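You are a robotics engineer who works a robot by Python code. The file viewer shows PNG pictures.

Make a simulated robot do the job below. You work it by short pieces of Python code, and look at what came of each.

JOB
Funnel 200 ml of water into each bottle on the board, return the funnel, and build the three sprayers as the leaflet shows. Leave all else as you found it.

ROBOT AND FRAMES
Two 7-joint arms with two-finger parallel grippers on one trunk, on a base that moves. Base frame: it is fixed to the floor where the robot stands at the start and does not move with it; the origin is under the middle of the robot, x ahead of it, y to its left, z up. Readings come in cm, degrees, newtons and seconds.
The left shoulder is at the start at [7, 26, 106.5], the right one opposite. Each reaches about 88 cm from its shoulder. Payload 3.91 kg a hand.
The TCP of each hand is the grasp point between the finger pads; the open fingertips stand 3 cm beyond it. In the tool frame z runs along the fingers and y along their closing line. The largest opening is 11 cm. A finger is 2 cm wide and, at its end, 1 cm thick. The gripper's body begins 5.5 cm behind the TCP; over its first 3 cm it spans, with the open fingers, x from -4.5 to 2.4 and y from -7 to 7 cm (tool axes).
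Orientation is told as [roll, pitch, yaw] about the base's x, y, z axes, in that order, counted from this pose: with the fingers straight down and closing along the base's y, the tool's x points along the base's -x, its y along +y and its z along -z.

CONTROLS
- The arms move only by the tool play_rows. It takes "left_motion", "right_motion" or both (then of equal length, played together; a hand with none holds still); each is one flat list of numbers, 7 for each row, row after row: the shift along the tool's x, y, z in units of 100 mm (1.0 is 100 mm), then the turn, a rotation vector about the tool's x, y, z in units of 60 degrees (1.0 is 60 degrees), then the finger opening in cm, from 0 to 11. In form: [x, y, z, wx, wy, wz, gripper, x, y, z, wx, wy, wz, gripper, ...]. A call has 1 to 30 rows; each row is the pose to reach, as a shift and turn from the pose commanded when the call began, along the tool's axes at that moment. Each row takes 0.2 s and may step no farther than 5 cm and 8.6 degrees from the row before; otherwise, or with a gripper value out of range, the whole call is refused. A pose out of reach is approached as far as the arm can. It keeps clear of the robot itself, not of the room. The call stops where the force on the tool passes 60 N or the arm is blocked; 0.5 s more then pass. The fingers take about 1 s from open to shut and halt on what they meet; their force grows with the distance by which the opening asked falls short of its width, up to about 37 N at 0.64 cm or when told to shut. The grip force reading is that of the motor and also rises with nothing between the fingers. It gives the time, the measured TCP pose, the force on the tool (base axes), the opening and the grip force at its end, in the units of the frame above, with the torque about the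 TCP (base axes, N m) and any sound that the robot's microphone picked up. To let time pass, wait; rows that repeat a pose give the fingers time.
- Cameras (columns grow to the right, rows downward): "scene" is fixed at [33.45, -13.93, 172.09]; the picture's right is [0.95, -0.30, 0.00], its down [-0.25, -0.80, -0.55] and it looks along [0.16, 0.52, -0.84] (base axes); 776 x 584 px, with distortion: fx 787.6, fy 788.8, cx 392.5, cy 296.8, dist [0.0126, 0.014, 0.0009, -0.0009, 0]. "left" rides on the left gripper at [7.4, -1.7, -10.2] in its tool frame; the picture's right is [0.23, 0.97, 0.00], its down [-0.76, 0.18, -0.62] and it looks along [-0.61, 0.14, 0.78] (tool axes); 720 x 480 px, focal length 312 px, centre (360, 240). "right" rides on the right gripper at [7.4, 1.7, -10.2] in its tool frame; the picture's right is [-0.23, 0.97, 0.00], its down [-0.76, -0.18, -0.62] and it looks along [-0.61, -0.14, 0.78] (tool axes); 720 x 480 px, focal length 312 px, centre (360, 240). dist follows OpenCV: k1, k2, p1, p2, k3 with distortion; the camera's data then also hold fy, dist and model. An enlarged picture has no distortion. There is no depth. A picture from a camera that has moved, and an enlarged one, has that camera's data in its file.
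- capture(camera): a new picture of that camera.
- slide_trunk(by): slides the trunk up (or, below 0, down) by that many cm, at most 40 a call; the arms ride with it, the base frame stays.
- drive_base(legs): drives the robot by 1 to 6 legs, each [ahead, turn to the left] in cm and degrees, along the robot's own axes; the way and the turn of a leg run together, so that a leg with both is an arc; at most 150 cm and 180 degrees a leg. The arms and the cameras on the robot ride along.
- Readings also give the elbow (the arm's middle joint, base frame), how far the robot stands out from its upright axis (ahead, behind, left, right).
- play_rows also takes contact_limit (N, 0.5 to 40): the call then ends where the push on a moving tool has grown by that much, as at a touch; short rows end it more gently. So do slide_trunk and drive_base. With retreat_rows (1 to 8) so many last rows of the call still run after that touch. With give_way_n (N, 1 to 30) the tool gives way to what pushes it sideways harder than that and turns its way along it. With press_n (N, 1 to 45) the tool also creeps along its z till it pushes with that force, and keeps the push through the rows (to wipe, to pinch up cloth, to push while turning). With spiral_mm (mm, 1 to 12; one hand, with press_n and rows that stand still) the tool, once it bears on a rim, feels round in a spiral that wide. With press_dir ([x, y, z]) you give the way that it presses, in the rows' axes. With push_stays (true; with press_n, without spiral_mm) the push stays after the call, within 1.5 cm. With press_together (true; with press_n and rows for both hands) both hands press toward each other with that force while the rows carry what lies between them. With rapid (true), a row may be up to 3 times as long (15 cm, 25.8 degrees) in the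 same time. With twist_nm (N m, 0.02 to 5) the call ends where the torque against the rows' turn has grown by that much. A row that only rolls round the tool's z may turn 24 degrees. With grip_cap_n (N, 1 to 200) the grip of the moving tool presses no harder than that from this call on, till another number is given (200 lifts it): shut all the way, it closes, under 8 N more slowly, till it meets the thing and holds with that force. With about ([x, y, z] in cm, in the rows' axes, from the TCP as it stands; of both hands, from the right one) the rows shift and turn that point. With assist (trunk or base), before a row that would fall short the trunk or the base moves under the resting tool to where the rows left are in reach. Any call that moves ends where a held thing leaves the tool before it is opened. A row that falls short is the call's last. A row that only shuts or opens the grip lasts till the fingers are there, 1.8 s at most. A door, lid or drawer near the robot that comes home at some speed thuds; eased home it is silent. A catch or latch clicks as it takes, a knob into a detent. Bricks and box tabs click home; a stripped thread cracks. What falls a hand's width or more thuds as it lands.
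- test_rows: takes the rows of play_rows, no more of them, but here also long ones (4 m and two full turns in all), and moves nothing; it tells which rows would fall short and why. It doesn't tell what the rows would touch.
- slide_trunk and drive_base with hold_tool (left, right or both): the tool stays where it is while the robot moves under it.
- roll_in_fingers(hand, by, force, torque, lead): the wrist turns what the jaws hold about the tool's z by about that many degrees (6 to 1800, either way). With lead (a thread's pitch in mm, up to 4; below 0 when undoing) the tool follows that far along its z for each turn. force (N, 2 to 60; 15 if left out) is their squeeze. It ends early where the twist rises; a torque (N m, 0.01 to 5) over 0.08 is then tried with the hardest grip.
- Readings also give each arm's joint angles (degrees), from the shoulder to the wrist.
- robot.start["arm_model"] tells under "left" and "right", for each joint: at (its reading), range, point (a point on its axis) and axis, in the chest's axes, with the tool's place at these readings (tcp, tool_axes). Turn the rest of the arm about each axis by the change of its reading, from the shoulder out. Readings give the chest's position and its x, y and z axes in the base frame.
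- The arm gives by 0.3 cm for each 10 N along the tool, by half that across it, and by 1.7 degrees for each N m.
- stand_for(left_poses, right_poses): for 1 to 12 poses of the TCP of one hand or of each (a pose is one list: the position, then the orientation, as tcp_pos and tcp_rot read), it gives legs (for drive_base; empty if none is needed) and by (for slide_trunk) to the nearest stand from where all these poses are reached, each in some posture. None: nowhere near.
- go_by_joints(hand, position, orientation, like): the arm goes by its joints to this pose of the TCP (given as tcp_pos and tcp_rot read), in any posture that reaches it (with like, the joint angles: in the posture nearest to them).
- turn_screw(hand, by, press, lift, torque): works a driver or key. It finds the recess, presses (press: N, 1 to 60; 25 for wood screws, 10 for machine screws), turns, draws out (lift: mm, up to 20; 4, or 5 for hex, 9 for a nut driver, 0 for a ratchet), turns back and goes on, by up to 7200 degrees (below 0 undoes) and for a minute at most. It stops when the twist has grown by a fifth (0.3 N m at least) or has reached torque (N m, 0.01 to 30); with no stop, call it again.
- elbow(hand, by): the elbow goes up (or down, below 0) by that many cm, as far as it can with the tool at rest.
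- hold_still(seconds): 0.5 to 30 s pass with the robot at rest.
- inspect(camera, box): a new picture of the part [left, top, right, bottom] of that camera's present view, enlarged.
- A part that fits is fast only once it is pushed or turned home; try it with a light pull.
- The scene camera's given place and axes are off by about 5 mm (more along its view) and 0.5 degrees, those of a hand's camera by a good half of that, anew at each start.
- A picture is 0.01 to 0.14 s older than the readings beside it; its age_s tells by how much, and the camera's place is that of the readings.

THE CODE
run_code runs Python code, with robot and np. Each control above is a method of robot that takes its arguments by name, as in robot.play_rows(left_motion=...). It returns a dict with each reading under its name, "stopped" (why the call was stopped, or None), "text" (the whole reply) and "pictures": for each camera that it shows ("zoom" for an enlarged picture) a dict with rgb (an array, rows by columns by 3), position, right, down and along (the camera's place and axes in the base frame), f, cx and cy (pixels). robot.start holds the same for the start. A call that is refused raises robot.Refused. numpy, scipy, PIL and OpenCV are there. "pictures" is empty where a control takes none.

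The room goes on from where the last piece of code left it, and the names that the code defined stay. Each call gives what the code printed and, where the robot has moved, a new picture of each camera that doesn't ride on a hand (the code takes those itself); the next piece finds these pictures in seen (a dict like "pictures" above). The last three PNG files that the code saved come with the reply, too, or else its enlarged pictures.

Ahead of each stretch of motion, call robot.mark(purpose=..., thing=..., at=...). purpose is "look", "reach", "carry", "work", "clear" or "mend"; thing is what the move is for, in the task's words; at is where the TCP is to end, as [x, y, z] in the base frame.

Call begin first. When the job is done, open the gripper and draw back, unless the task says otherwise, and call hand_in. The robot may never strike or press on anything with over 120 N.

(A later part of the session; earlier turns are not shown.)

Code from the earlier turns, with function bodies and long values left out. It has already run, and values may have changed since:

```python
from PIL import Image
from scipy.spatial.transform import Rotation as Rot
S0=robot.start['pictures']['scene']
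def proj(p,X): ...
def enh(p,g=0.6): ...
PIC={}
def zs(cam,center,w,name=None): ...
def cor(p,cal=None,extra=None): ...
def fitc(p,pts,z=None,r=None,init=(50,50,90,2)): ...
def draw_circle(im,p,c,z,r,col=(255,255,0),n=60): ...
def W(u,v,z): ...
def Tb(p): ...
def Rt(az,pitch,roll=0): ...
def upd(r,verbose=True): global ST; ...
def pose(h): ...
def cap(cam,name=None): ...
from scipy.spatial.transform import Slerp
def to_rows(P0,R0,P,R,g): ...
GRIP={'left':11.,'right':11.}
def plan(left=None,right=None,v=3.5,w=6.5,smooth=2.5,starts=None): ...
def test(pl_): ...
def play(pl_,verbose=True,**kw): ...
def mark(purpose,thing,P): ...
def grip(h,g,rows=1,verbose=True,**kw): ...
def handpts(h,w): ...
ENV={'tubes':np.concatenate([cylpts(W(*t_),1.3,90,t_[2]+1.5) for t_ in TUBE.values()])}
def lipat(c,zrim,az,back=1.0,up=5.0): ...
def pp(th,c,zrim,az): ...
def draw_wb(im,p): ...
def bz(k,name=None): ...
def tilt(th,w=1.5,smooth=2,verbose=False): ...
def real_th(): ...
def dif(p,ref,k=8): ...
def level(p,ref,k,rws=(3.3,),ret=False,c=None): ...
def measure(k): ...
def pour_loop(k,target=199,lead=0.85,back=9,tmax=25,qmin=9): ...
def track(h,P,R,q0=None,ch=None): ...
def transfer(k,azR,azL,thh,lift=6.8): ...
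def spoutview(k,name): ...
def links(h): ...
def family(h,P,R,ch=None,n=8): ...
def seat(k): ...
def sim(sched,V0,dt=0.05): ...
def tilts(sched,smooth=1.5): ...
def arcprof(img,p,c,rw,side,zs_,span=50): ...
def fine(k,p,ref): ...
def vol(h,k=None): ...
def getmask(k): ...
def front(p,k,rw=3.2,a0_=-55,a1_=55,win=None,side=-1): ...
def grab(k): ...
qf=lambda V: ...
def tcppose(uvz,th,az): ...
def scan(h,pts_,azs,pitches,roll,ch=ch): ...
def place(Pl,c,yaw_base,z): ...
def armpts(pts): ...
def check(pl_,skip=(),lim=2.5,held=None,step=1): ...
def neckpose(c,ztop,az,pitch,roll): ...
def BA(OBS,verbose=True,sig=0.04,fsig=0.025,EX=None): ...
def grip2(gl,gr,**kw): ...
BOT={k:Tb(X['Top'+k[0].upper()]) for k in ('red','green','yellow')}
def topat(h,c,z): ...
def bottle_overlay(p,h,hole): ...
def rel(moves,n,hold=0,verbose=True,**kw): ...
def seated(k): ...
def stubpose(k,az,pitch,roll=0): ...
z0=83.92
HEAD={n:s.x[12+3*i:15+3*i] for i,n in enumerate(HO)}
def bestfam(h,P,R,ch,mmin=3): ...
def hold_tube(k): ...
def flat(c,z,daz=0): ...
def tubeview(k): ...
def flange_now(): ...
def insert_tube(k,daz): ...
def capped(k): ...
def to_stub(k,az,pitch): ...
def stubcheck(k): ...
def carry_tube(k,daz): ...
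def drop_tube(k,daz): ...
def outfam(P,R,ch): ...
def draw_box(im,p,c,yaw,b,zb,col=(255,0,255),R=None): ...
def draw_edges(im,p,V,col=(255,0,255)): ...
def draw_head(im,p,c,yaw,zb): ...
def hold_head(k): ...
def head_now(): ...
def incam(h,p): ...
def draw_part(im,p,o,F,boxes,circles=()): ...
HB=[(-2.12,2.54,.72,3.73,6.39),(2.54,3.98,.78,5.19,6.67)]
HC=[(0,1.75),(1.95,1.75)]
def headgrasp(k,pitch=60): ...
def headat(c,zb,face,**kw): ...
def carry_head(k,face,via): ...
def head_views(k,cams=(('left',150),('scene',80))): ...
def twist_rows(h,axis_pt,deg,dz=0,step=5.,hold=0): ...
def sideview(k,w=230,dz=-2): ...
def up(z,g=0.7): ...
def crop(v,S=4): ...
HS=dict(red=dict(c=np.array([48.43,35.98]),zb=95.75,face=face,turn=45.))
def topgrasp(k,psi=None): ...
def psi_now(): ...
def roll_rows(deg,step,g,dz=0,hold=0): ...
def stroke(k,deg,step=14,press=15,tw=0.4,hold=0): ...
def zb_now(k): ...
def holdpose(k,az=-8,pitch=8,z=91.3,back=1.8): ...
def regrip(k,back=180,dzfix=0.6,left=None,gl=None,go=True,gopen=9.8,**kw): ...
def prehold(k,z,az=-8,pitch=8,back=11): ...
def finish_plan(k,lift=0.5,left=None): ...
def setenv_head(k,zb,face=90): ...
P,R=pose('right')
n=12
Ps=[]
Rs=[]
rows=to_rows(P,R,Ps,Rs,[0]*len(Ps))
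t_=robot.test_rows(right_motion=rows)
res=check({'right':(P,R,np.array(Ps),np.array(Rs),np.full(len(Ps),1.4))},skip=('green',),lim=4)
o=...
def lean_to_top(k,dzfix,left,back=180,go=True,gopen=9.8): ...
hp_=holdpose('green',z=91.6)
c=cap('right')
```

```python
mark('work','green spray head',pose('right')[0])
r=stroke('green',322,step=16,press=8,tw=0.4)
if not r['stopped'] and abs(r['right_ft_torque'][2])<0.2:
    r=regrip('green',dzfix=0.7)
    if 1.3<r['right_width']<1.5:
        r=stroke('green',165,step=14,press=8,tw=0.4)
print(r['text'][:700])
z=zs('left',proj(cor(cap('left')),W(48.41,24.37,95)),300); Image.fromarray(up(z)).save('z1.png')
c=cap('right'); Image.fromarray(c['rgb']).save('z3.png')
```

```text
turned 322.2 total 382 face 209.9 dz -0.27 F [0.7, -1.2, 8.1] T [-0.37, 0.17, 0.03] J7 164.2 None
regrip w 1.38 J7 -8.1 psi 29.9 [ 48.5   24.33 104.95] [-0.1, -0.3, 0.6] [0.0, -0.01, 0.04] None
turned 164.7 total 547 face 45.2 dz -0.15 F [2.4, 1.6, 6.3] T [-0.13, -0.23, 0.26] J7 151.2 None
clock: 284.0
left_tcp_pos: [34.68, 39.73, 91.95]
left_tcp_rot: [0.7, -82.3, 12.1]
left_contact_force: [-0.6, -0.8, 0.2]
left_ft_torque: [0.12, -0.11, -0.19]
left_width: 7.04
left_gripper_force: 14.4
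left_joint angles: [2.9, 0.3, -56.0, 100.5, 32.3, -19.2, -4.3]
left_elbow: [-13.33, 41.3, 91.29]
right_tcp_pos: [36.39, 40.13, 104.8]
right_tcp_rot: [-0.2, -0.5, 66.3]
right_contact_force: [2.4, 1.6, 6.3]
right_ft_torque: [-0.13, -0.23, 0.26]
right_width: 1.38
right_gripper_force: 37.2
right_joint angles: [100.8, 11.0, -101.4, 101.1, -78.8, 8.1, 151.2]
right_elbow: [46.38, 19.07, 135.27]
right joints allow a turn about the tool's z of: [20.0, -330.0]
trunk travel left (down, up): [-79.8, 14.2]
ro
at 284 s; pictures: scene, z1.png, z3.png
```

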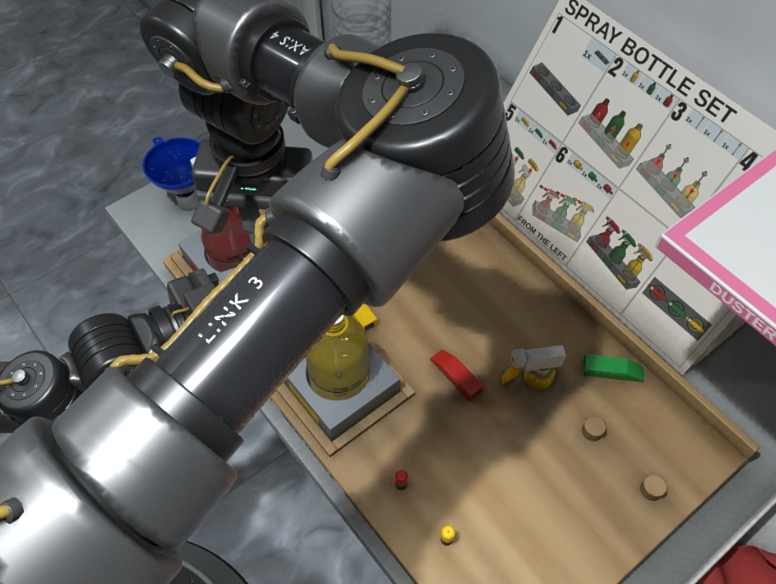

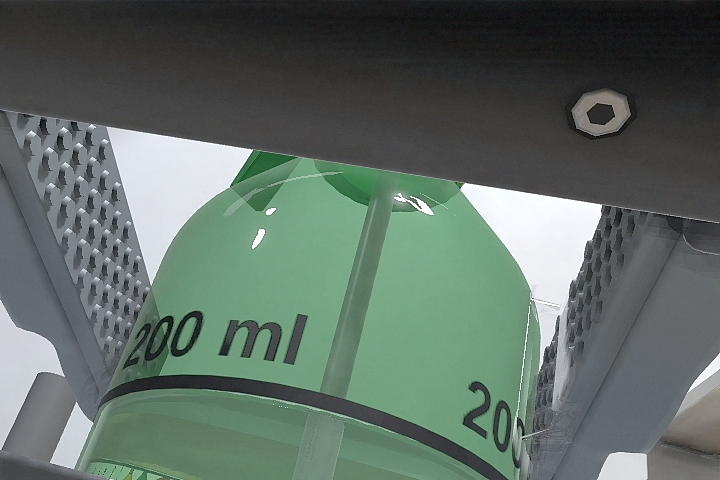

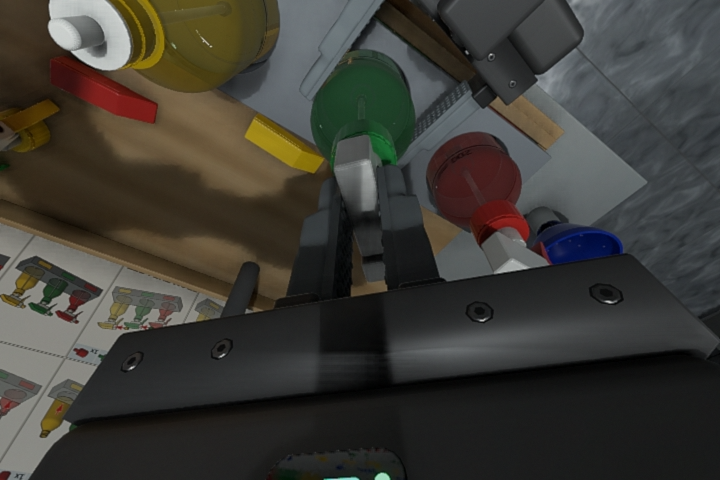

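```python
r=stroke('green',16,step=3,press=8,tw=0.5,hold=2)
HS['green']['zbf']=97.80-0.32*(HS['green']['turn']-45)/360; print(HS['green'])
Pl,Rl=pose('left')
for az in (-8,-15,-20):
    lw_=[dict(P=Pl-9.5*Rl[:,2]*[1,1,0]+[0,0,0.5],R=Rl,g=8.8,v=2.5),dict(prehold('yellow',92.5,az=az),v=3)]
    GRIP['left']=8.8
    d,pl_=finish_plan('green',left=lw_)
    print(az,d,len(pl_['right'][2])); check(pl_,skip=('head_green','green')); test(pl_)
    Ph_,Rh_=holdpose('yellow',az=az,z=92.5)
    p2=plan(left=[dict(P=Ph_,R=Rh_)],starts={'left':(lw_[-1]['P'],lw_[-1]['R'])}); check(p2)
    p3=plan(left=lw_+[dict(P=Ph_,R=Rh_)]); test(p3)
GRIP['left']=0
```

```text
turned 14.7 total 562 face 30.5 dz -0.02 F [-0.9, 0.6, 0.5] T [-0.01, 0.04, -0.08] J7 165.4 stopped in row 7 (right hand): the torque grew by the amount asked; the commanded pose is now the measured one
t 286.0 stopped: stopped in row 7 (right hand): the torque grew by the amount asked; the commanded pose is now the measured one
  left uvz [46.63 24.6  91.94] z [ 0.977 -0.162 -0.139] x [-0.137  0.023 -0.99 ] w 6.93 gf 13.6 F [-0.3, 0.0, -0.1] T [0.05, -0.05, 0.09] q [3.1, 0.8, -56.0, 101.0, 31.3, -19.8, -3.7]
  right uvz [ 48.38  24.35 104.78] z [ 0.002  0.003 -1.   ] x [-0.862 -0.508 -0.003] w 1.38 gf 36.9 F [-0.9, 0.6, 0.5] T [-0.01, 0.04, -0.08] q [99.8, 11.2, -99.7, 100.8, -80.5, 7.8, 165.4]
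   right joints allow a turn about the tool's z of: [0.0, -350.0] / stopped in row 7 (right hand): the torque grew by the amount asked; the commanded pose is now the measured one
{'c': array([48.4 , 24.37]), 'zb': 97.8, 'face': np.float64(-329.49999999999994), 'turn': np.float64(561.5999999999999), 'zbf': np.float64(97.3408)}
-8 59.5 12
clear {'lh-red': (1.3, 0), 'lh-yellow': (2.1, 0)}
   left margin [ 55.  14.  81.  30.  42.  95. 151.] end q [-11.  -9. -66. 102.  42. -11. -21.] elbow [-5. 34. 92.]
   right margin [ 66.  34.  43.  42.   3. 104.   7.] end q [ 104.   11. -104.  102.  -76.   11.  107.] elbow [ 50.   1. 137.]
12 rows: every row is in reach
clear {'lh-green': (1.3, 5), 'lh-yellow': (1.0, 5)}
   left margin [ 57.   8.  80.  43.  40. 102. 153.] end q [  1. -15. -61.  88.  39. -13. -13.] elbow [ 4. 33. 93.]
13 rows: left hand would fall short: row 11, 12, 13 (row 11: the arm would meet the robot's body; short by 3.1 cm and 0.0 degrees; another posture of the arm reaches the last pose; with assist the robot looks for a place from which the rows are in reach)
-15 59.5 12
clear {'lh-red': (1.3, 0), 'lh-yellow': (2.1, 0)}
   left margin [ 58.  20.  82.  30.  48.  95. 156.] end q [ -7.  -3. -65. 106.  36. -17. -16.] elbow [-4. 39. 91.]
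   right margin [ 66.  34.  43.  42.   3. 104.   7.] end q [ 104.   11. -104.  102.  -76.   11.  107.] elbow [ 50.   1. 137.]
12 rows: every row is in reach
clear {'lh-green': (1.0, 3), 'lh-yellow': (1.0, 5)}
   left margin [ 60.  12.  81.  39.  48.  97. 157.] end q [  3. -11. -61.  91.  32. -17.  -8.] elbow [ 5. 36. 92.]
13 rows: every row is in reach
-20 59.5 12
clear {'lh-red': (1.4, 1), 'lh-yellow': (2.1, 0)}
   left margin [ 59.  24.  82.  30.  49.  95. 161.] end q [ -4.   1. -65. 108.  30. -20. -11.] elbow [-2. 42. 91.]
   right margin [ 66.  34.  43.  42.   3. 104.   7.] end q [ 104.   11. -104.  102.  -76.   11.  107.] elbow [ 50.   1. 137.]
12 rows: every row is in reach
clear {'lh-green': (0.7, 5), 'lh-yellow': (1.0, 5), 'lh-head_green': (2.3, 5)}
   left margin [ 63.  16.  82.  36.  54.  94. 162.] end q [  6.  -7. -61.  93.  26. -20.  -4.] elbow [ 5. 39. 92.]
13 rows: every row is in reach
at 286 s; pictures: scene
```

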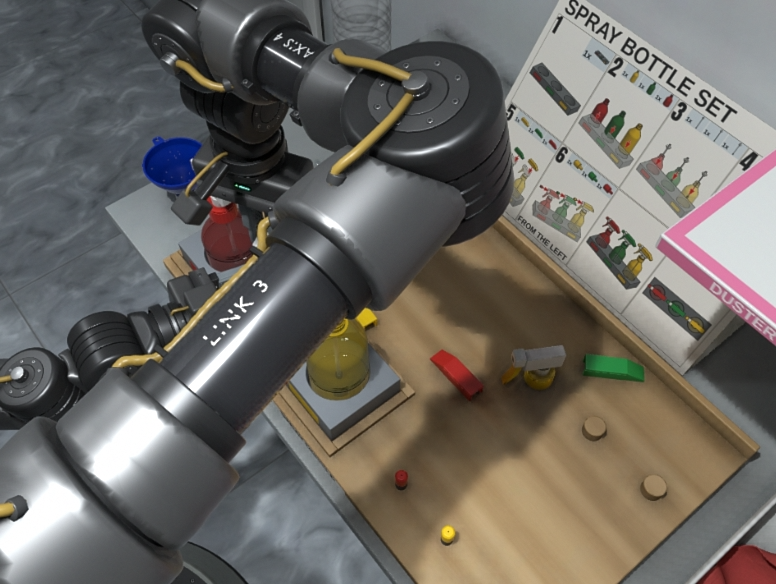

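```python
lw_=[dict(P=Pl-9.5*Rl[:,2]*[1,1,0]+[0,0,0.5],R=Rl,g=8.8,v=2.5),dict(prehold('yellow',92.5,az=-15),v=3)]
mark('clear','green bottle',lw_[-1]['P'])
grip('left',8.8,verbose=False)
d,pl_=finish_plan('green',left=lw_)
mark('work','green sprayer',pl_['right'][2][-1])
r=play(pl_); HS['green']['face']+=d; setenv_head('green',HS['green']['zbf'])
print(psi_now())
c=cap('left'); Image.fromarray(c['rgb'][::-1,::-1]).save('z2.png')
c=cap('right'); Image.fromarray(c['rgb']).save('z3.png')
# can the yellow head be taken more upright?
P,R=pose('right')
for pit in (60,75,90):
    Pg,Rg=headgrasp('yellow',pit)
    if pit==90: Pg=np.array([*HEAD['yellow'][:2],z0+7.0])
    wps=[dict(P=P+[0,0,5.5],R=R,g=5,v=2.5),dict(P=W(56,15,108.5),R=Rt(-65,(90+pit)/2,180),g=5),dict(P=Pg-9*Rg[:,2],R=Rg),dict(P=Pg,R=Rg,v=2)]
    GRIP['right']=5; pl_=plan(right=wps,smooth=3); GRIP['right']=0
    print(pit); check(pl_,lim=6,skip=('head_yellow','head_green','green')); test(pl_)
```

```text
t 289.6 stopped: None
  left uvz [37.95 15.6  93.15] z [ 0.956 -0.26  -0.137] x [-0.133  0.036 -0.991] w 8.81 gf 0.1 F [0.4, 0.5, -0.7] T [0.0, -0.01, 0.03] q [-7.6, -3.2, -64.4, 106.3, 34.8, -16.7, -16.0]
  right uvz [ 48.42  24.47 105.04] z [ 0.  0. -1.] x [-0. -1.  0.] w 1.38 gf 37.3 F [-0.4, -0.3, -2.4] T [-0.03, -0.01, -0.01] q [109.8, 8.6, -114.5, 102.9, -64.9, 14.4, 109.8]
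   left joints allow a turn about the tool's z of: [170.0, -60.0] / right joints allow a turn about the tool's z of: [60.0, -290.0]
  err left [-0.01  0.03  0.05] [ 0.  -0.1 -0.2]
  err right [ 0.07  0.15 -0.24] [-0.2 -0.1 -0.1]
-90.00000000000001
60
clear {'rh-yellow': (4.3, 7), 'rh-table': (3.6, 19), 'rh-shroud_green': (5.6, 19)}
   right margin [53. 31. -1. 39. 14. 94. 62.] end q [ 100.   22. -148.   90.  -49.  -18.   26.] elbow [ 51.  -8. 133.]
20 rows: every row is in reach
75
clear {'rh-yellow': (4.5, 7), 'rh-shelf': (5.3, 12), 'rarm-shelf': (5.6, 19), 'rh-table': (3.7, 19), 'rh-shroud_green': (5.6, 19)}
   right margin [53. 31.  3. 41. 16. 94. 62.] end q [ 101.   27. -144.   83.  -46.    0.   14.] elbow [ 51. -11. 133.]
20 rows: every row is in reach
90
clear {'rh-yellow': (4.5, 6), 'rh-shelf': (2.4, 13), 'rarm-shelf': (2.1, 19), 'rh-table': (3.7, 19), 'rh-shroud_green': (5.5, 19)}
   right margin [54. 31.  4. 41. 17. 91. 62.] end q [  98.   28. -143.   70.  -45.   22.    5.] elbow [ 51. -11. 131.]
20 rows: every row is in reach
at 290 s; pictures: scene, z2.png, z3.png
```

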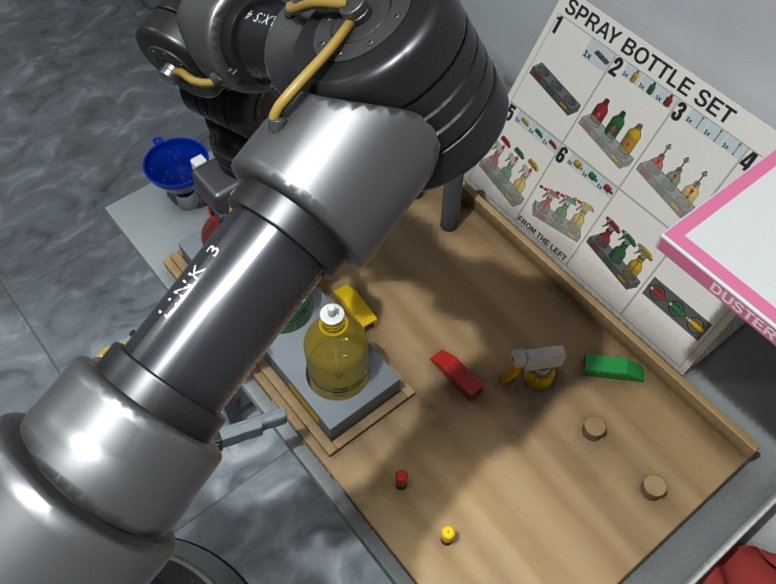

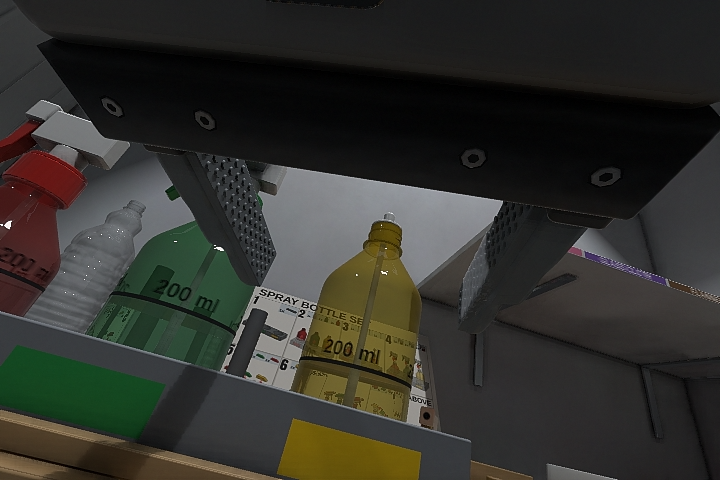

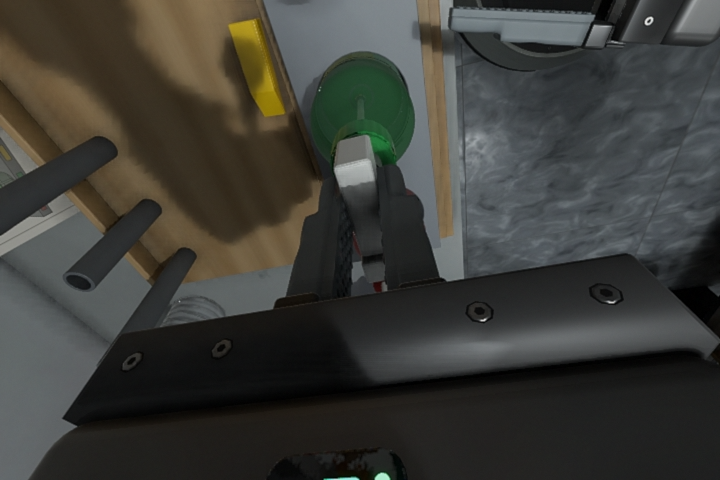

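```python
P,R=pose('right')
mark('clear','green sprayer',P+[0,0,5])
rows=[0,0,0.02,0,0,0,0, 0,0,0.038,0,0,0,0, 0,0,0.038,0,0,0,5]
r=upd(robot.play_rows(right_motion=rows),False); GRIP['right']=5; print(r['right_contact_force'],Tb(pose('right')[0]))
P,R=pose('right'); Pg,Rg=headgrasp('yellow',60)
wps=[dict(P=P+[0,0,5.5],R=R,g=5,v=2.5),dict(P=W(56,15,108.5),R=Rt(-65,75,180),g=5),dict(P=Pg-9*Rg[:,2],R=Rg),dict(P=Pg-5.5*Rg[:,2],R=Rg,v=2)]
pl_=plan(right=wps,smooth=3); res=check(pl_,lim=4)
mark('reach','yellow spray head',Pg)
r=play(pl_)
c=cap('right'); zr_=zs('right',proj(cor(c),np.array([*HEAD['yellow'][:2],z0+4])),260)
im=enh(zr_,0.8).copy(); F=Rot.from_euler('z',HEAD['yellow'][2],degrees=True).as_matrix(); draw_part(im,zr_,np.array([*HEAD['yellow'][:2],z0]),F,HB,HC); Image.fromarray(im).save('z1.png')
PIC['r_preyh']=c; Image.fromarray(c['rgb']).save('z2.png')
```

```text
[-0.3, 0.5, 0.1] [ 48.34675531  24.48709561 104.85      ]
clear {'rh-green': (2.8, 0), 'rh-head_green': (1.9, 0), 'rh-head_yellow': (2.8, 17)}
   right margin [53. 31.  1. 40. 14. 94. 62.] end q [ 107.   22. -146.   99.  -55.  -17.   32.] elbow [ 50.  -8. 137.]
t 294.9 stopped: None
  left uvz [37.92 15.65 93.14] z [ 0.956 -0.258 -0.141] x [-0.136  0.037 -0.99 ] w 8.81 gf 0.1 F [0.3, 0.3, -0.2] T [0.03, 0.01, 0.01] q [-7.1, -2.8, -64.9, 105.9, 35.3, -16.6, -15.2]
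  right uvz [65.37  0.15 95.55] z [ 0.428 -0.25  -0.869] x [ 0.747 -0.443  0.495] w 5.01 gf 0.0 F [-0.9, -0.3, 1.2] T [0.01, -0.02, 0.01] q [99.0, 29.9, -128.3, 97.0, -67.5, -23.3, 24.8]
   right joints allow a turn about the tool's z of: [150.0, -200.0]
  err right [ 0.15 -0.12 -0.12] [0.3  0.17 0.  ]
at 295 s; pictures: scene, z1.png, z2.png
```

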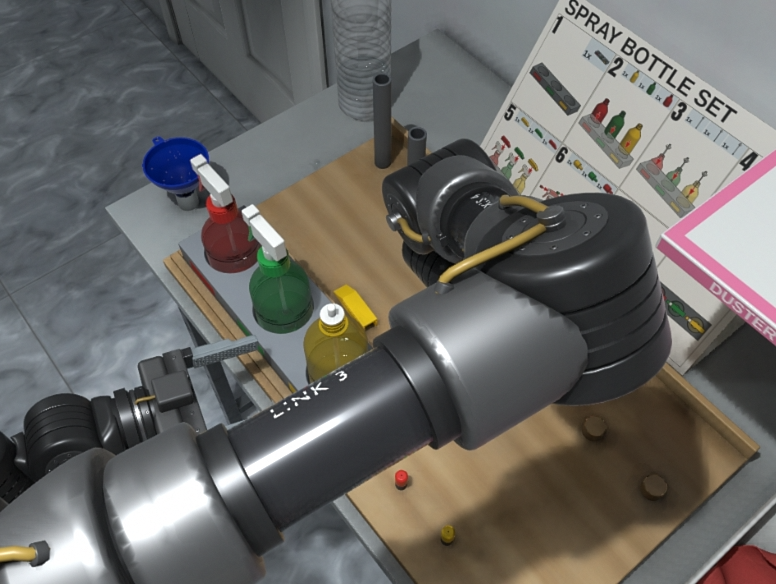

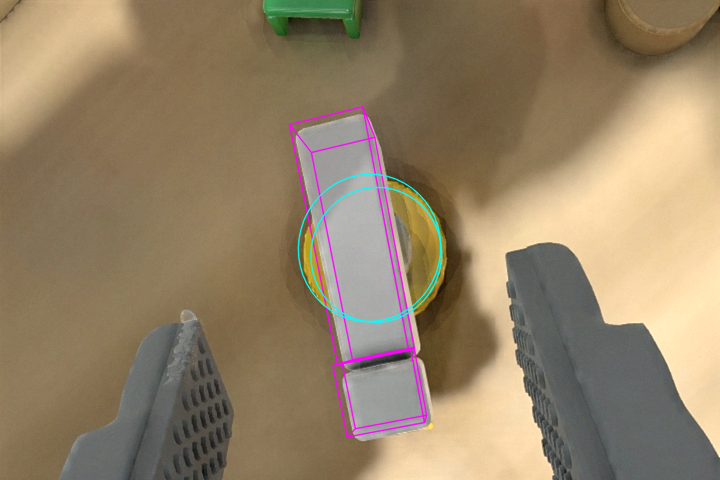

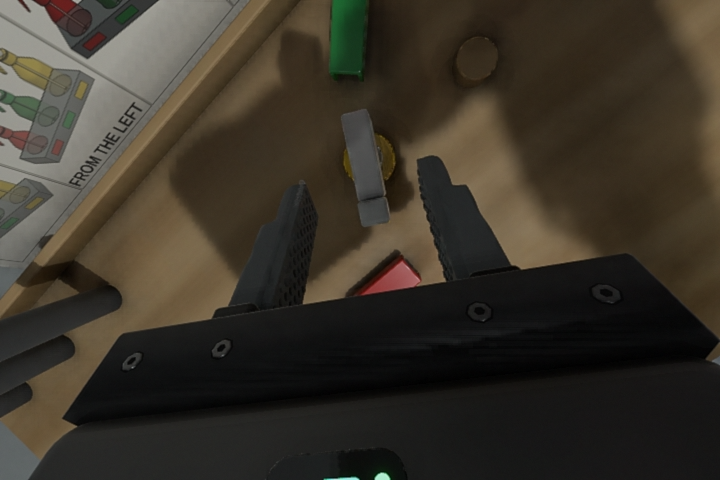

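```python
zsh=zs('right',(350,55),130,'r_gshroud'); Image.fromarray(enh(zsh,0.7)).save('z0.png')
yw=np.radians(HEAD['yellow'][2]); HEAD['yellow']=np.array([HEAD['yellow'][0]+0.08*np.cos(yw),HEAD['yellow'][1]+0.08*np.sin(yw),HEAD['yellow'][2]])
Pg,Rg=headgrasp('yellow')
pl_=plan(right=[dict(P=Pg,R=Rg,g=4.0,v=1.6)],smooth=2)
r=play(pl_,verbose=False); r=grip('right',0,verbose=False); print(r['right_width'],r['right_contact_force'])
hold_head('yellow')
c=cap('right'); zr_=zs('right',proj(cor(c),np.array([*HEAD['yellow'][:2],z0+4])),260)
o,F=head_now(); im=enh(zr_,0.8).copy(); draw_part(im,zr_,o,F,HB,HC); Image.fromarray(im).save('z1.png')
pl_,t_=carry_head('yellow',232,[((64,1,z0+11),0.1),((58,6,104.5),0.5)])
```

```text
1.42 [-0.8, 0.5, -0.7]
head origin in tool [-2.67 -0.12  6.57]
clear {'rheld-shroud_red': (1.9, 2), 'rheld-yellow': (1.5, 20)}
   right margin [ 54.  55.  23.   4.   8.  88. 141.] end q [ 111.   43. -107.  140.  -62.  -18.  -31.] elbow [ 47. -20. 139.]
21 rows: every row is in reach
at 297 s; pictures: scene, z0.png, z1.png
```

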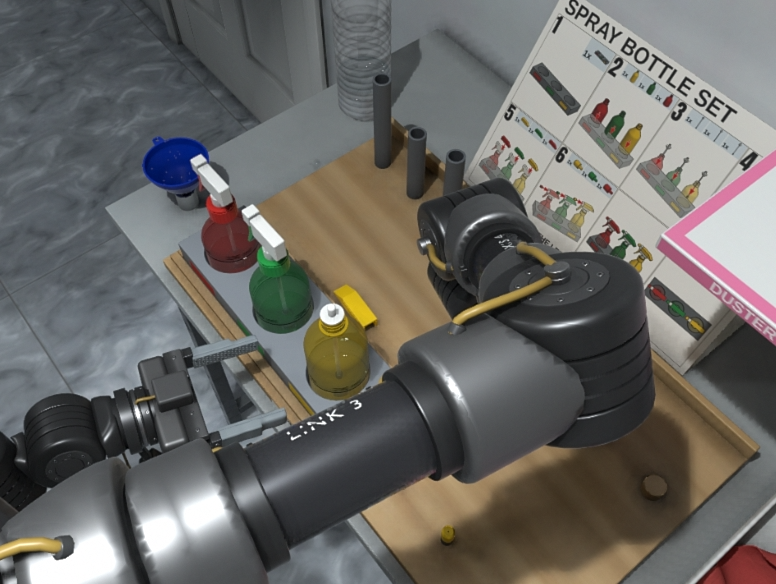

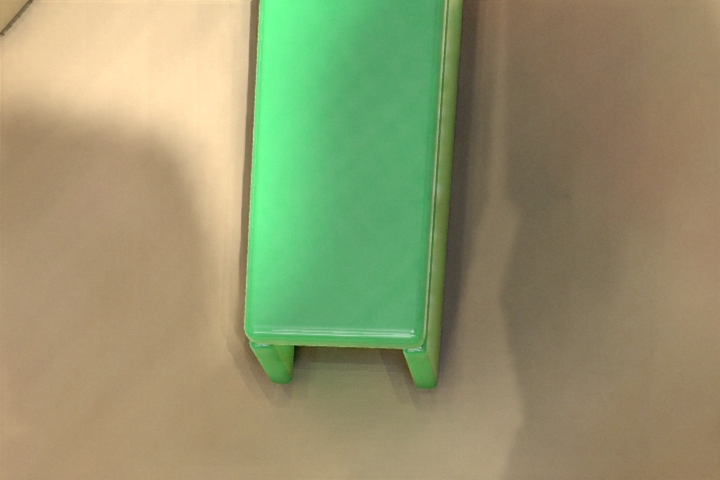

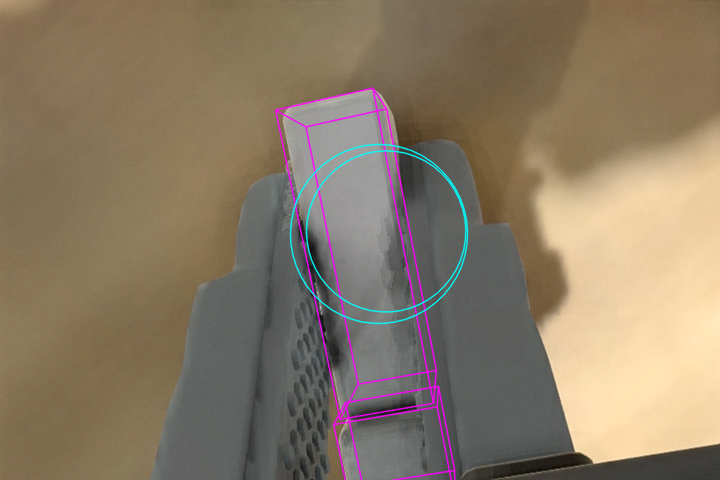

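```python
pl_,t_=carry_head('yellow',226,[((65,0.5,z0+11),0.1),((58,6,104.5),0.5)])
mark('carry','yellow spray head',headat(BOT['yellow'],BOT['yellow'][2]-1.1,226)['P'])
r=play(pl_)
del ENV['head_yellow']
zz_=head_views('yellow')
c=cap('right'); zr_=zs('right',proj(cor(c),W(*BOT['yellow'])),300); o,F=head_now(); im=enh(zr_,0.8).copy(); draw_part(im,zr_,o,F,HB,HC); draw_circle(im,zr_,W(*BOT['yellow']),BOT['yellow'][2],1.29); draw_circle(im,zr_,W(*BOT['yellow']),BOT['yellow'][2]-6.5,3.6); Image.fromarray(im).save('z3.png')
```

```text
clear {'rheld-shroud_red': (2.0, 2), 'rheld-yellow': (1.5, 19)}
   right margin [ 54.  55.  23.   3.   8.  88. 151.] end q [ 112.   40. -108.  141.  -65.  -20.  -21.] elbow [ 47. -18. 140.]
20 rows: every row is in reach
t 301.8 stopped: None
  left uvz [37.93 15.66 93.12] z [ 0.956 -0.258 -0.141] x [-0.136  0.037 -0.99 ] w 8.81 gf 0.1 F [0.1, -0.8, 0.8] T [0.01, 0.0, 0.02] q [-7.1, -2.8, -64.9, 106.0, 35.3, -16.7, -15.3]
  right uvz [ 47.72  12.28 110.08] z [ 0.353  0.353 -0.867] x [0.6   0.626 0.498] w 1.42 gf 37.1 F [0.9, 0.2, 0.0] T [-0.01, 0.0, -0.03] q [113.8, 38.7, -110.6, 141.3, -62.8, -20.9, -20.3]
   right joints allow a turn about the tool's z of: [190.0, -150.0]
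  err right [-0.1   0.22 -0.08] [-0.29 -0.44 -0.1 ]
head [ 48.44  12.93 103.05] up [-0.008  0.005  1.   ] face -134.1 neck [ 48.48  12.75 100.73]
at 302 s; pictures: scene, z1.png, z2.png, z3.png
```

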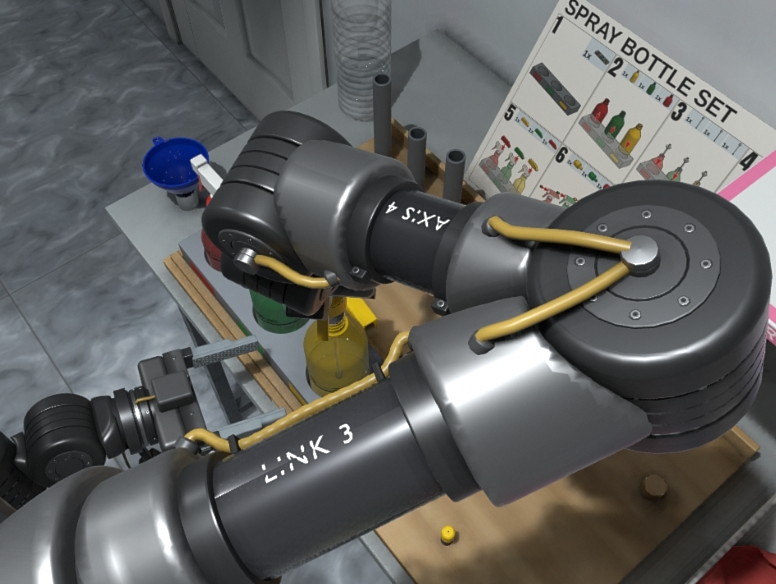

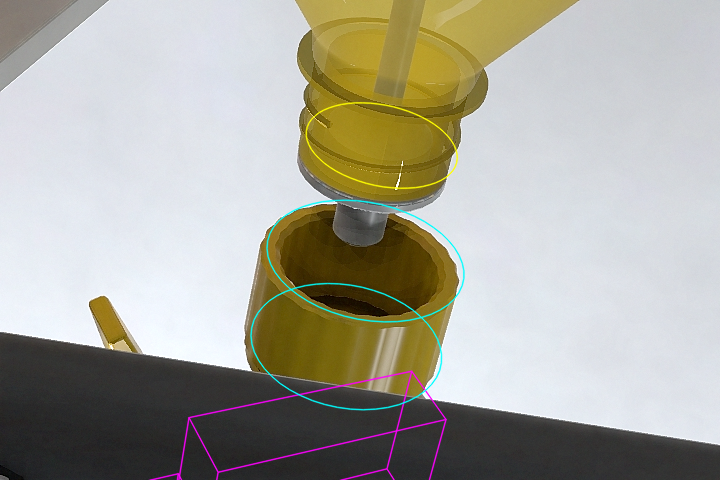

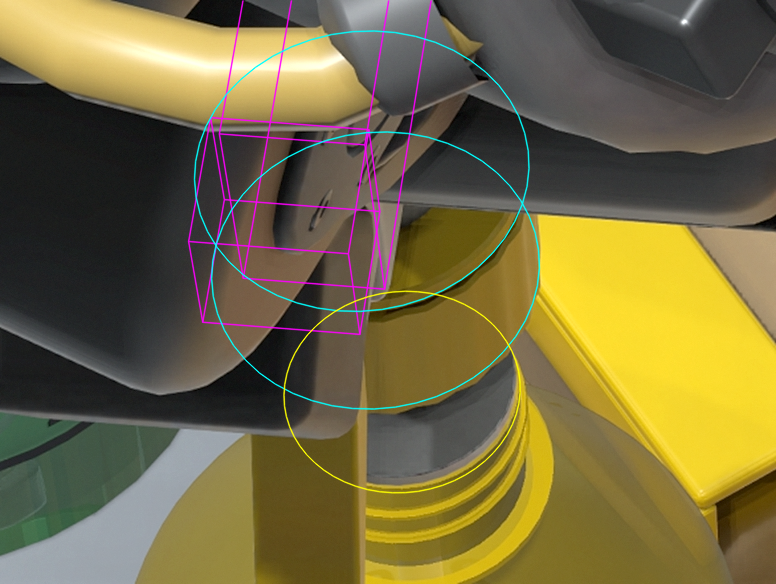

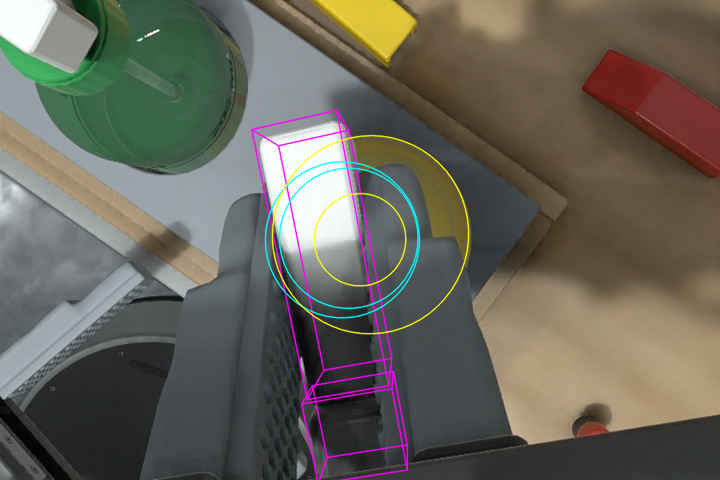

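```python
r=rel({'right':W(0,-0.08,-3.9)},10,contact_limit=7)
o,F=head_now(); print(Tb(o).round(2), Tb(o)[2]-BOT['yellow'][2])
z=sideview('yellow',200,-1); Image.fromarray(up(z)).save('z1.png')
```

```text
t 303.9 stopped: stopped in row 8 (right hand): the force on the tool changed by as much as was asked; the commanded pose now lies on the row's line, as far along as the tool got
  left uvz [37.94 15.57 93.13] z [ 0.957 -0.256 -0.137] x [-0.133  0.036 -0.991] w 8.81 gf 0.0 F [-0.3, 0.2, 0.8] T [-0.01, 0.01, 0.01] q [-7.1, -2.9, -65.0, 106.3, 35.4, -16.9, -15.6]
  right uvz [ 47.65  12.14 107.82] z [ 0.353  0.353 -0.867] x [0.6   0.626 0.498] w 1.42 gf 37.1 F [0.4, -0.9, -0.3] T [0.0, -0.04, 0.01] q [111.0, 38.4, -112.3, 140.8, -61.6, -24.6, -21.8]
   right joints allow a turn about the tool's z of: [190.0, -150.0] / stopped in row 8 (right hand): the force on the tool changed by as much as was asked; the commanded pose now lies on the row's line, as far along as the tool got
[ 48.37  12.79 100.79] 0.06198363531768791
at 304 s; pictures: scene, z1.png
```

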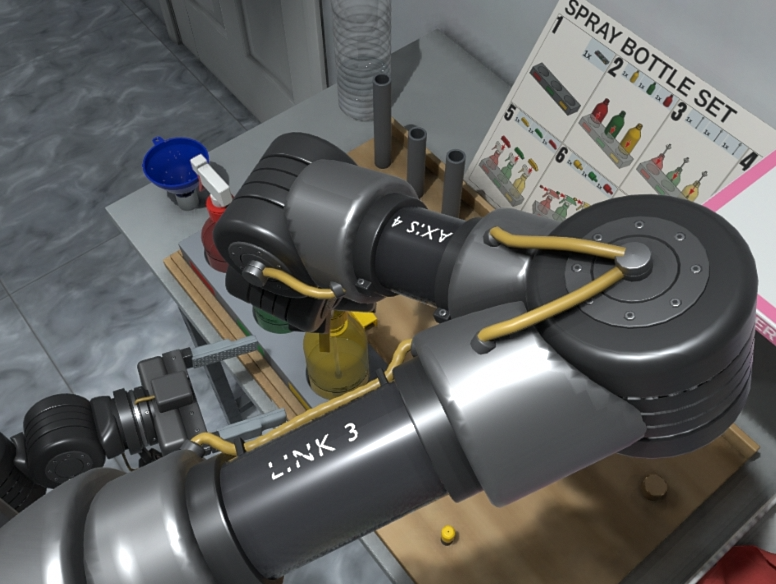

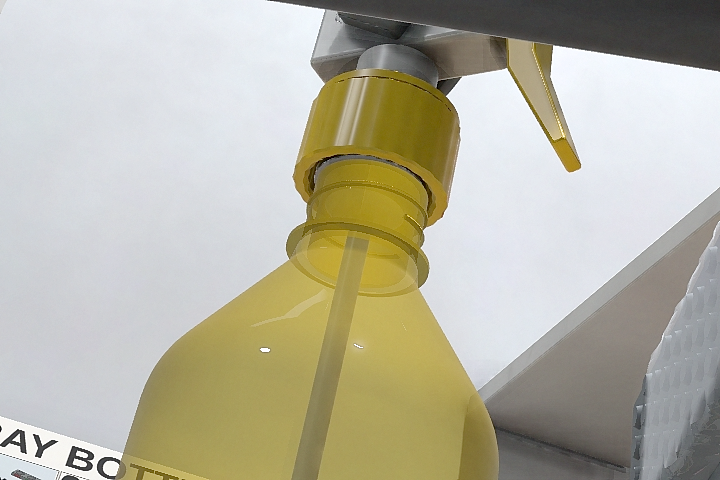

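```python
z=sideview('yellow',110,-0.2); Image.fromarray(up(z,0.6)).save('z1.png'); PIC['yneck']=z
z2=zs('scene',proj(cor(S0),W(*BOT['yellow'])),90); Image.fromarray(enh(z2,0.8)).save('z2.png')
```

```text
at 304 s; pictures: z1.png, z2.png
```

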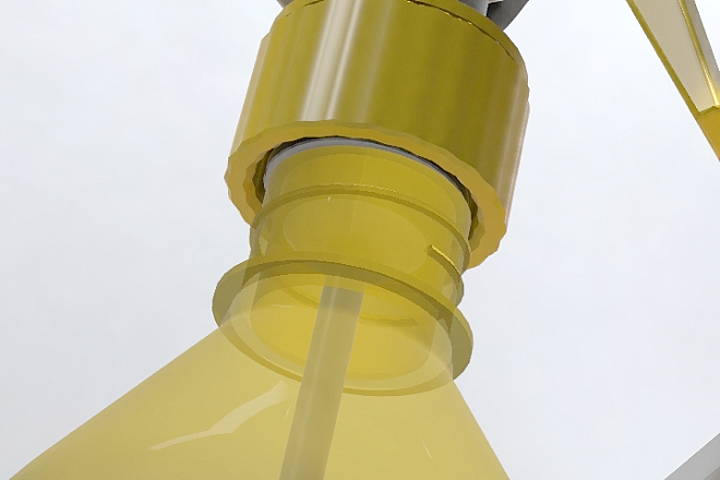

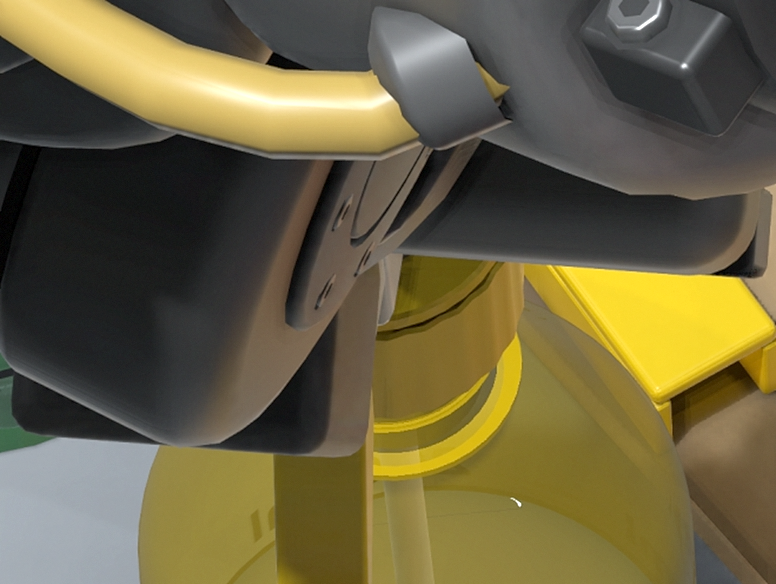

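```python
fl=lambda pts:[(719-x,479-y) for x,y in pts]
zc=PIC['yneck']; print(zc['rgb'].shape)
col=fl([(225,178),(233,152),(258,131),(320,120),(380,130),(440,152),(490,185),(506,215),(497,248),(475,266),(232,203)])
ring=fl([(212,310),(222,281),(260,263),(300,260),(370,273),(430,300),(465,330),(472,355),(455,378),(219,325)])
neck=fl([(264,190),(275,163),(300,150),(330,146),(380,153),(420,168),(455,193),(469,218)])
for name,pts,zs__ in (('col',col,(100.7,100.8,100.9)),('ring',ring,(98.6,98.7,98.8,98.9)),('neck',neck,(100.6,100.7,100.8))):
    for zq in zs__:
        f_,sd=fitc(zc,pts,z=zq); print(name,zq,Tb([f_[0],f_[1],0])[:2].round(2),f_[3],sd)
im=enh(z2,0.8).copy(); o,F=head_now(); draw_circle(im,z2,o,o[2],1.75,(0,255,255)); draw_circle(im,z2,o,o[2]+1.95,1.75,(0,255,255)); draw_circle(im,z2,W(*BOT['yellow']),98.8,1.63,(255,0,255)); Image.fromarray(im).save('z2.png')
```

```text
(480, 720, 3)
col 100.7 [48.1  12.89] 1.74 0.03
col 100.8 [48.26 12.86] 1.75 0.03
col 100.9 [48.42 12.83] 1.76 0.03
ring 98.6 [47.52 12.93] 1.51 0.021
ring 98.7 [47.7  12.89] 1.52 0.022
ring 98.8 [47.88 12.87] 1.53 0.022
ring 98.9 [48.06 12.83] 1.55 0.022
neck 100.6 [47.97 12.88] 1.27 0.017
neck 100.7 [48.13 12.86] 1.28 0.017
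neck 100.8 [48.29 12.83] 1.29 0.018
at 304 s; pictures: z2.png
```

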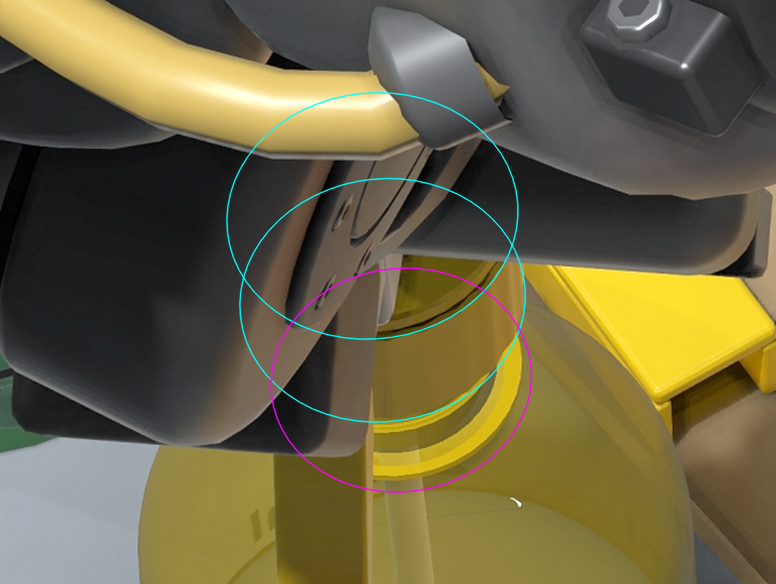

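```python
R=pose('right')[1]; rows=[]
for d in [W(0.11,0,0.03)]+[W(0.11,0,-0.3*i) for i in range(1,7)]: rows+=[*map(float,R.T@d/10),0,0,0,0]
r=upd(robot.play_rows(right_motion=rows,contact_limit=7))
o,F=head_now(); print(Tb(o).round(2), Tb(o)[2]-BOT['yellow'][2])
z=sideview('yellow',140,-0.5); Image.fromarray(up(z)).save('z1.png')
```

```text
t 305.8 stopped: stopped in row 7 (right hand): the force on the tool changed by as much as was asked; the commanded pose now lies on the row's line, as far along as the tool got
  left uvz [37.98 15.57 93.1 ] z [ 0.956 -0.258 -0.137] x [-0.133  0.036 -0.991] w 8.81 gf 0.1 F [-0.4, 0.2, -0.6] T [0.03, 0.0, -0.02] q [-7.1, -2.9, -65.0, 106.3, 35.4, -16.9, -15.6]
  right uvz [ 47.78  12.12 106.68] z [ 0.351  0.354 -0.867] x [0.6   0.626 0.498] w 1.41 gf 37.4 F [-0.4, 1.2, 0.9] T [0.0, 0.03, 0.03] q [108.9, 38.5, -112.5, 140.1, -61.2, -26.4, -22.9]
   right joints allow a turn about the tool's z of: [190.0, -150.0] / stopped in row 7 (right hand): the force on the tool changed by as much as was asked; the commanded pose now lies on the row's line, as far along as the tool got
[48.49 12.78 99.65] -1.078111832144785
at 306 s; pictures: scene, z1.png
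```

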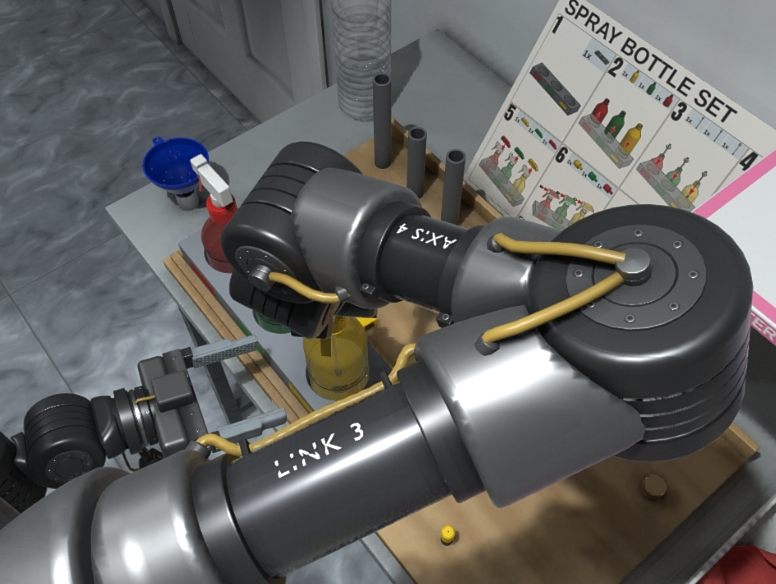

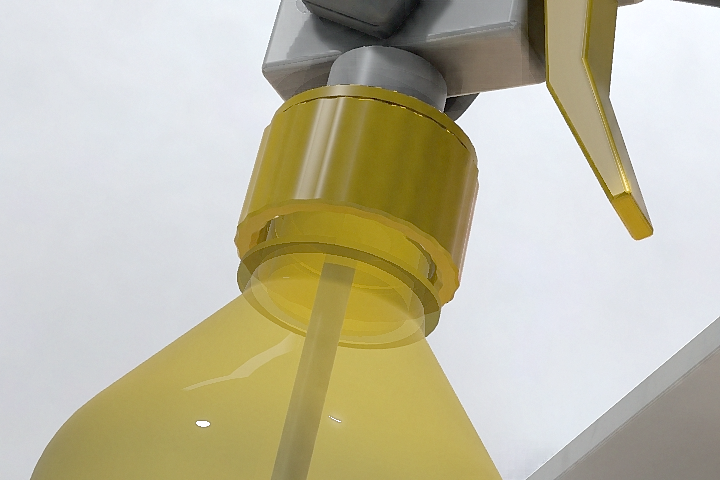

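```python
o,F=head_now()
P,R=pose('right'); n=12; Ps=[];Rs=[]
for i in range(0,n+1):
    f=i/n; Z_=Rot.from_euler('z',-60*f,degrees=True).as_matrix(); Ps.append(o+Z_@(P-o)+[0,0,-0.25-0.1*f]); Rs.append(Z_@R)
rows=to_rows(P,R,Ps,Rs,[0]*len(Ps))
t_=robot.test_rows(right_motion=rows); print(t_['text'])
res=check({'right':(P,R,np.array(Ps),np.array(Rs),np.full(len(Ps),1.4))},skip=('yellow',),lim=4)
if 'every row' in t_['text'] and min([v[0] for v in res.values()]+[9])>1.5:
    mark('work','yellow spray head',Ps[-1])
    r=upd(robot.play_rows(right_motion=rows,twist_nm=0.4))
    o,F=head_now(); fa=np.degrees(np.arctan2(Tb(F[:,0])[1],Tb(F[:,0])[0])); print(Tb(o).round(2),fa)
    z=sideview('yellow',200,-1); Image.fromarray(up(z)).save('z1.png')
    HS['yellow']=dict(c=np.array([48.48,12.78]),zb=99.66,face=fa,turn=60.)
    setenv_head('yellow',99.65,fa)
    hp_=holdpose('yellow',az=-15,z=92.5)
    lean_to_top('yellow',0.55,hp_,go=False)
```

```text
every row is in reach
clear {}
   right margin [ 53.  29.  24.   2.   7.  85. 108.] end q [ 117.    6. -123.  134.  -77.  -13.   64.] elbow [ 47.   3. 144.]
t 311.7 stopped: None
  left uvz [37.93 15.57 93.13] z [ 0.956 -0.258 -0.137] x [-0.133  0.036 -0.991] w 8.81 gf 0.0 F [0.3, -0.7, 0.4] T [0.01, -0.01, 0.01] q [-7.1, -2.9, -65.0, 106.4, 35.4, -17.0, -15.7]
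  right uvz [ 47.62  13.2  106.64] z [ 0.483 -0.124 -0.867] x [ 0.843 -0.201  0.498] w 1.41 gf 37.0 F [-0.9, 0.6, 8.3] T [0.01, 0.09, 0.01] q [119.3, 4.8, -125.3, 134.1, -74.0, -12.7, 63.2]
   right joints allow a turn about the tool's z of: [100.0, -230.0]
[48.54 12.92 99.61] 166.35151500881844
clear {'rh-head_green': (2.5, 0), 'rh-head_yellow': (1.1, 8), 'lh-green': (1.0, 13), 'lh-yellow': (1.0, 13), 'lh-head_yellow': (2.4, 13)}
   right margin [ 48.  28.  16.  10.  10. 101.  25.] end q [ 122.   21. -131.  120.  -52.   14. -147.] elbow [ 47.  -7. 146.]
   left margin [ 59.  12.  82.  38.  48.  97. 156.] end q [  3. -11. -60.  92.  31. -18.  -9.] elbow [ 4. 36. 92.]
every row is in reach
at 314 s; pictures: scene, z1.png
```

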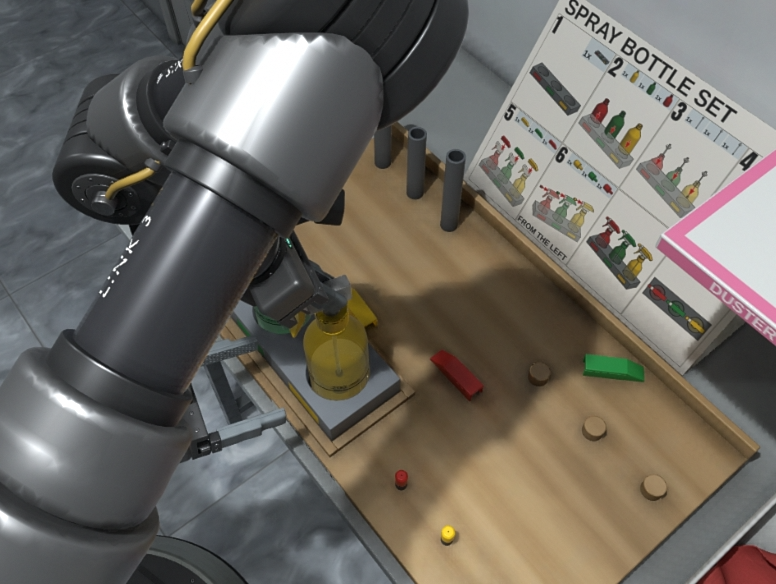

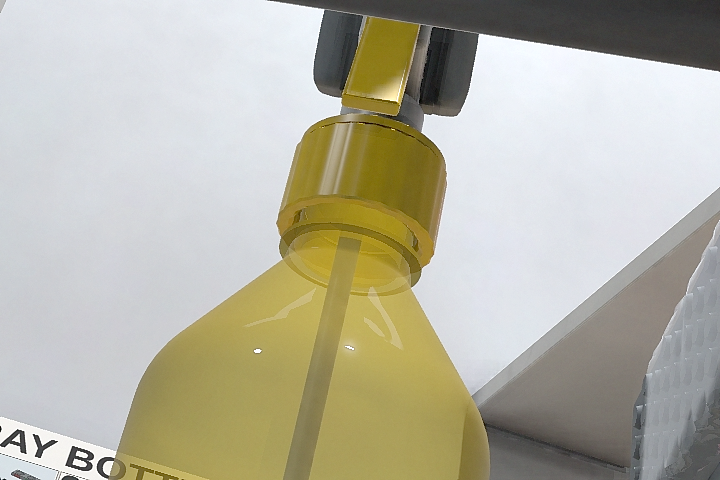

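```python
HS['yellow']['c']=np.array([48.5,12.84]); hp_=holdpose('yellow',az=-15,z=92.5)
mark('reach','yellow spray head and yellow bottle',W(48.5,12.84,106.6))
r=lean_to_top('yellow',0.55,hp_)
al_=r["right joints allow a turn about the tool's z of"]
if 1.3<r['right_width']<1.5 and r['left_width']>6.8 and not r['stopped']:
    mark('work','yellow spray head',pose('right')[0])
    r=stroke('yellow',min(312,al_[0]-8),step=16,press=8,tw=0.4)
    print(r["right joints allow a turn about the tool's z of"])
c=cap('left'); Image.fromarray(c['rgb'][::-1,::-1]).save('z1.png')
c=cap('right'); Image.fromarray(c['rgb']).save('z2.png')
```

```text
regrip w 1.41 J7 -148.0 psi 166.2 [ 48.59  12.76 106.85] [-0.2, 1.3, 0.5] [0.08, -0.02, -0.04] None
  left w 7.09 [46.82 13.39 92.66] [-0.6, -2.3, -0.4] [0.03, -0.01, -0.07] 15.0 [320.0, -20.0]
turned 312.0 total 372 face 214.4 dz -0.33 F [0.0, 2.0, 6.2] T [-0.05, 0.02, 0.07] J7 161.2 None
[10.0, -330.0]
at 325 s; pictures: scene, z1.png, z2.png
```

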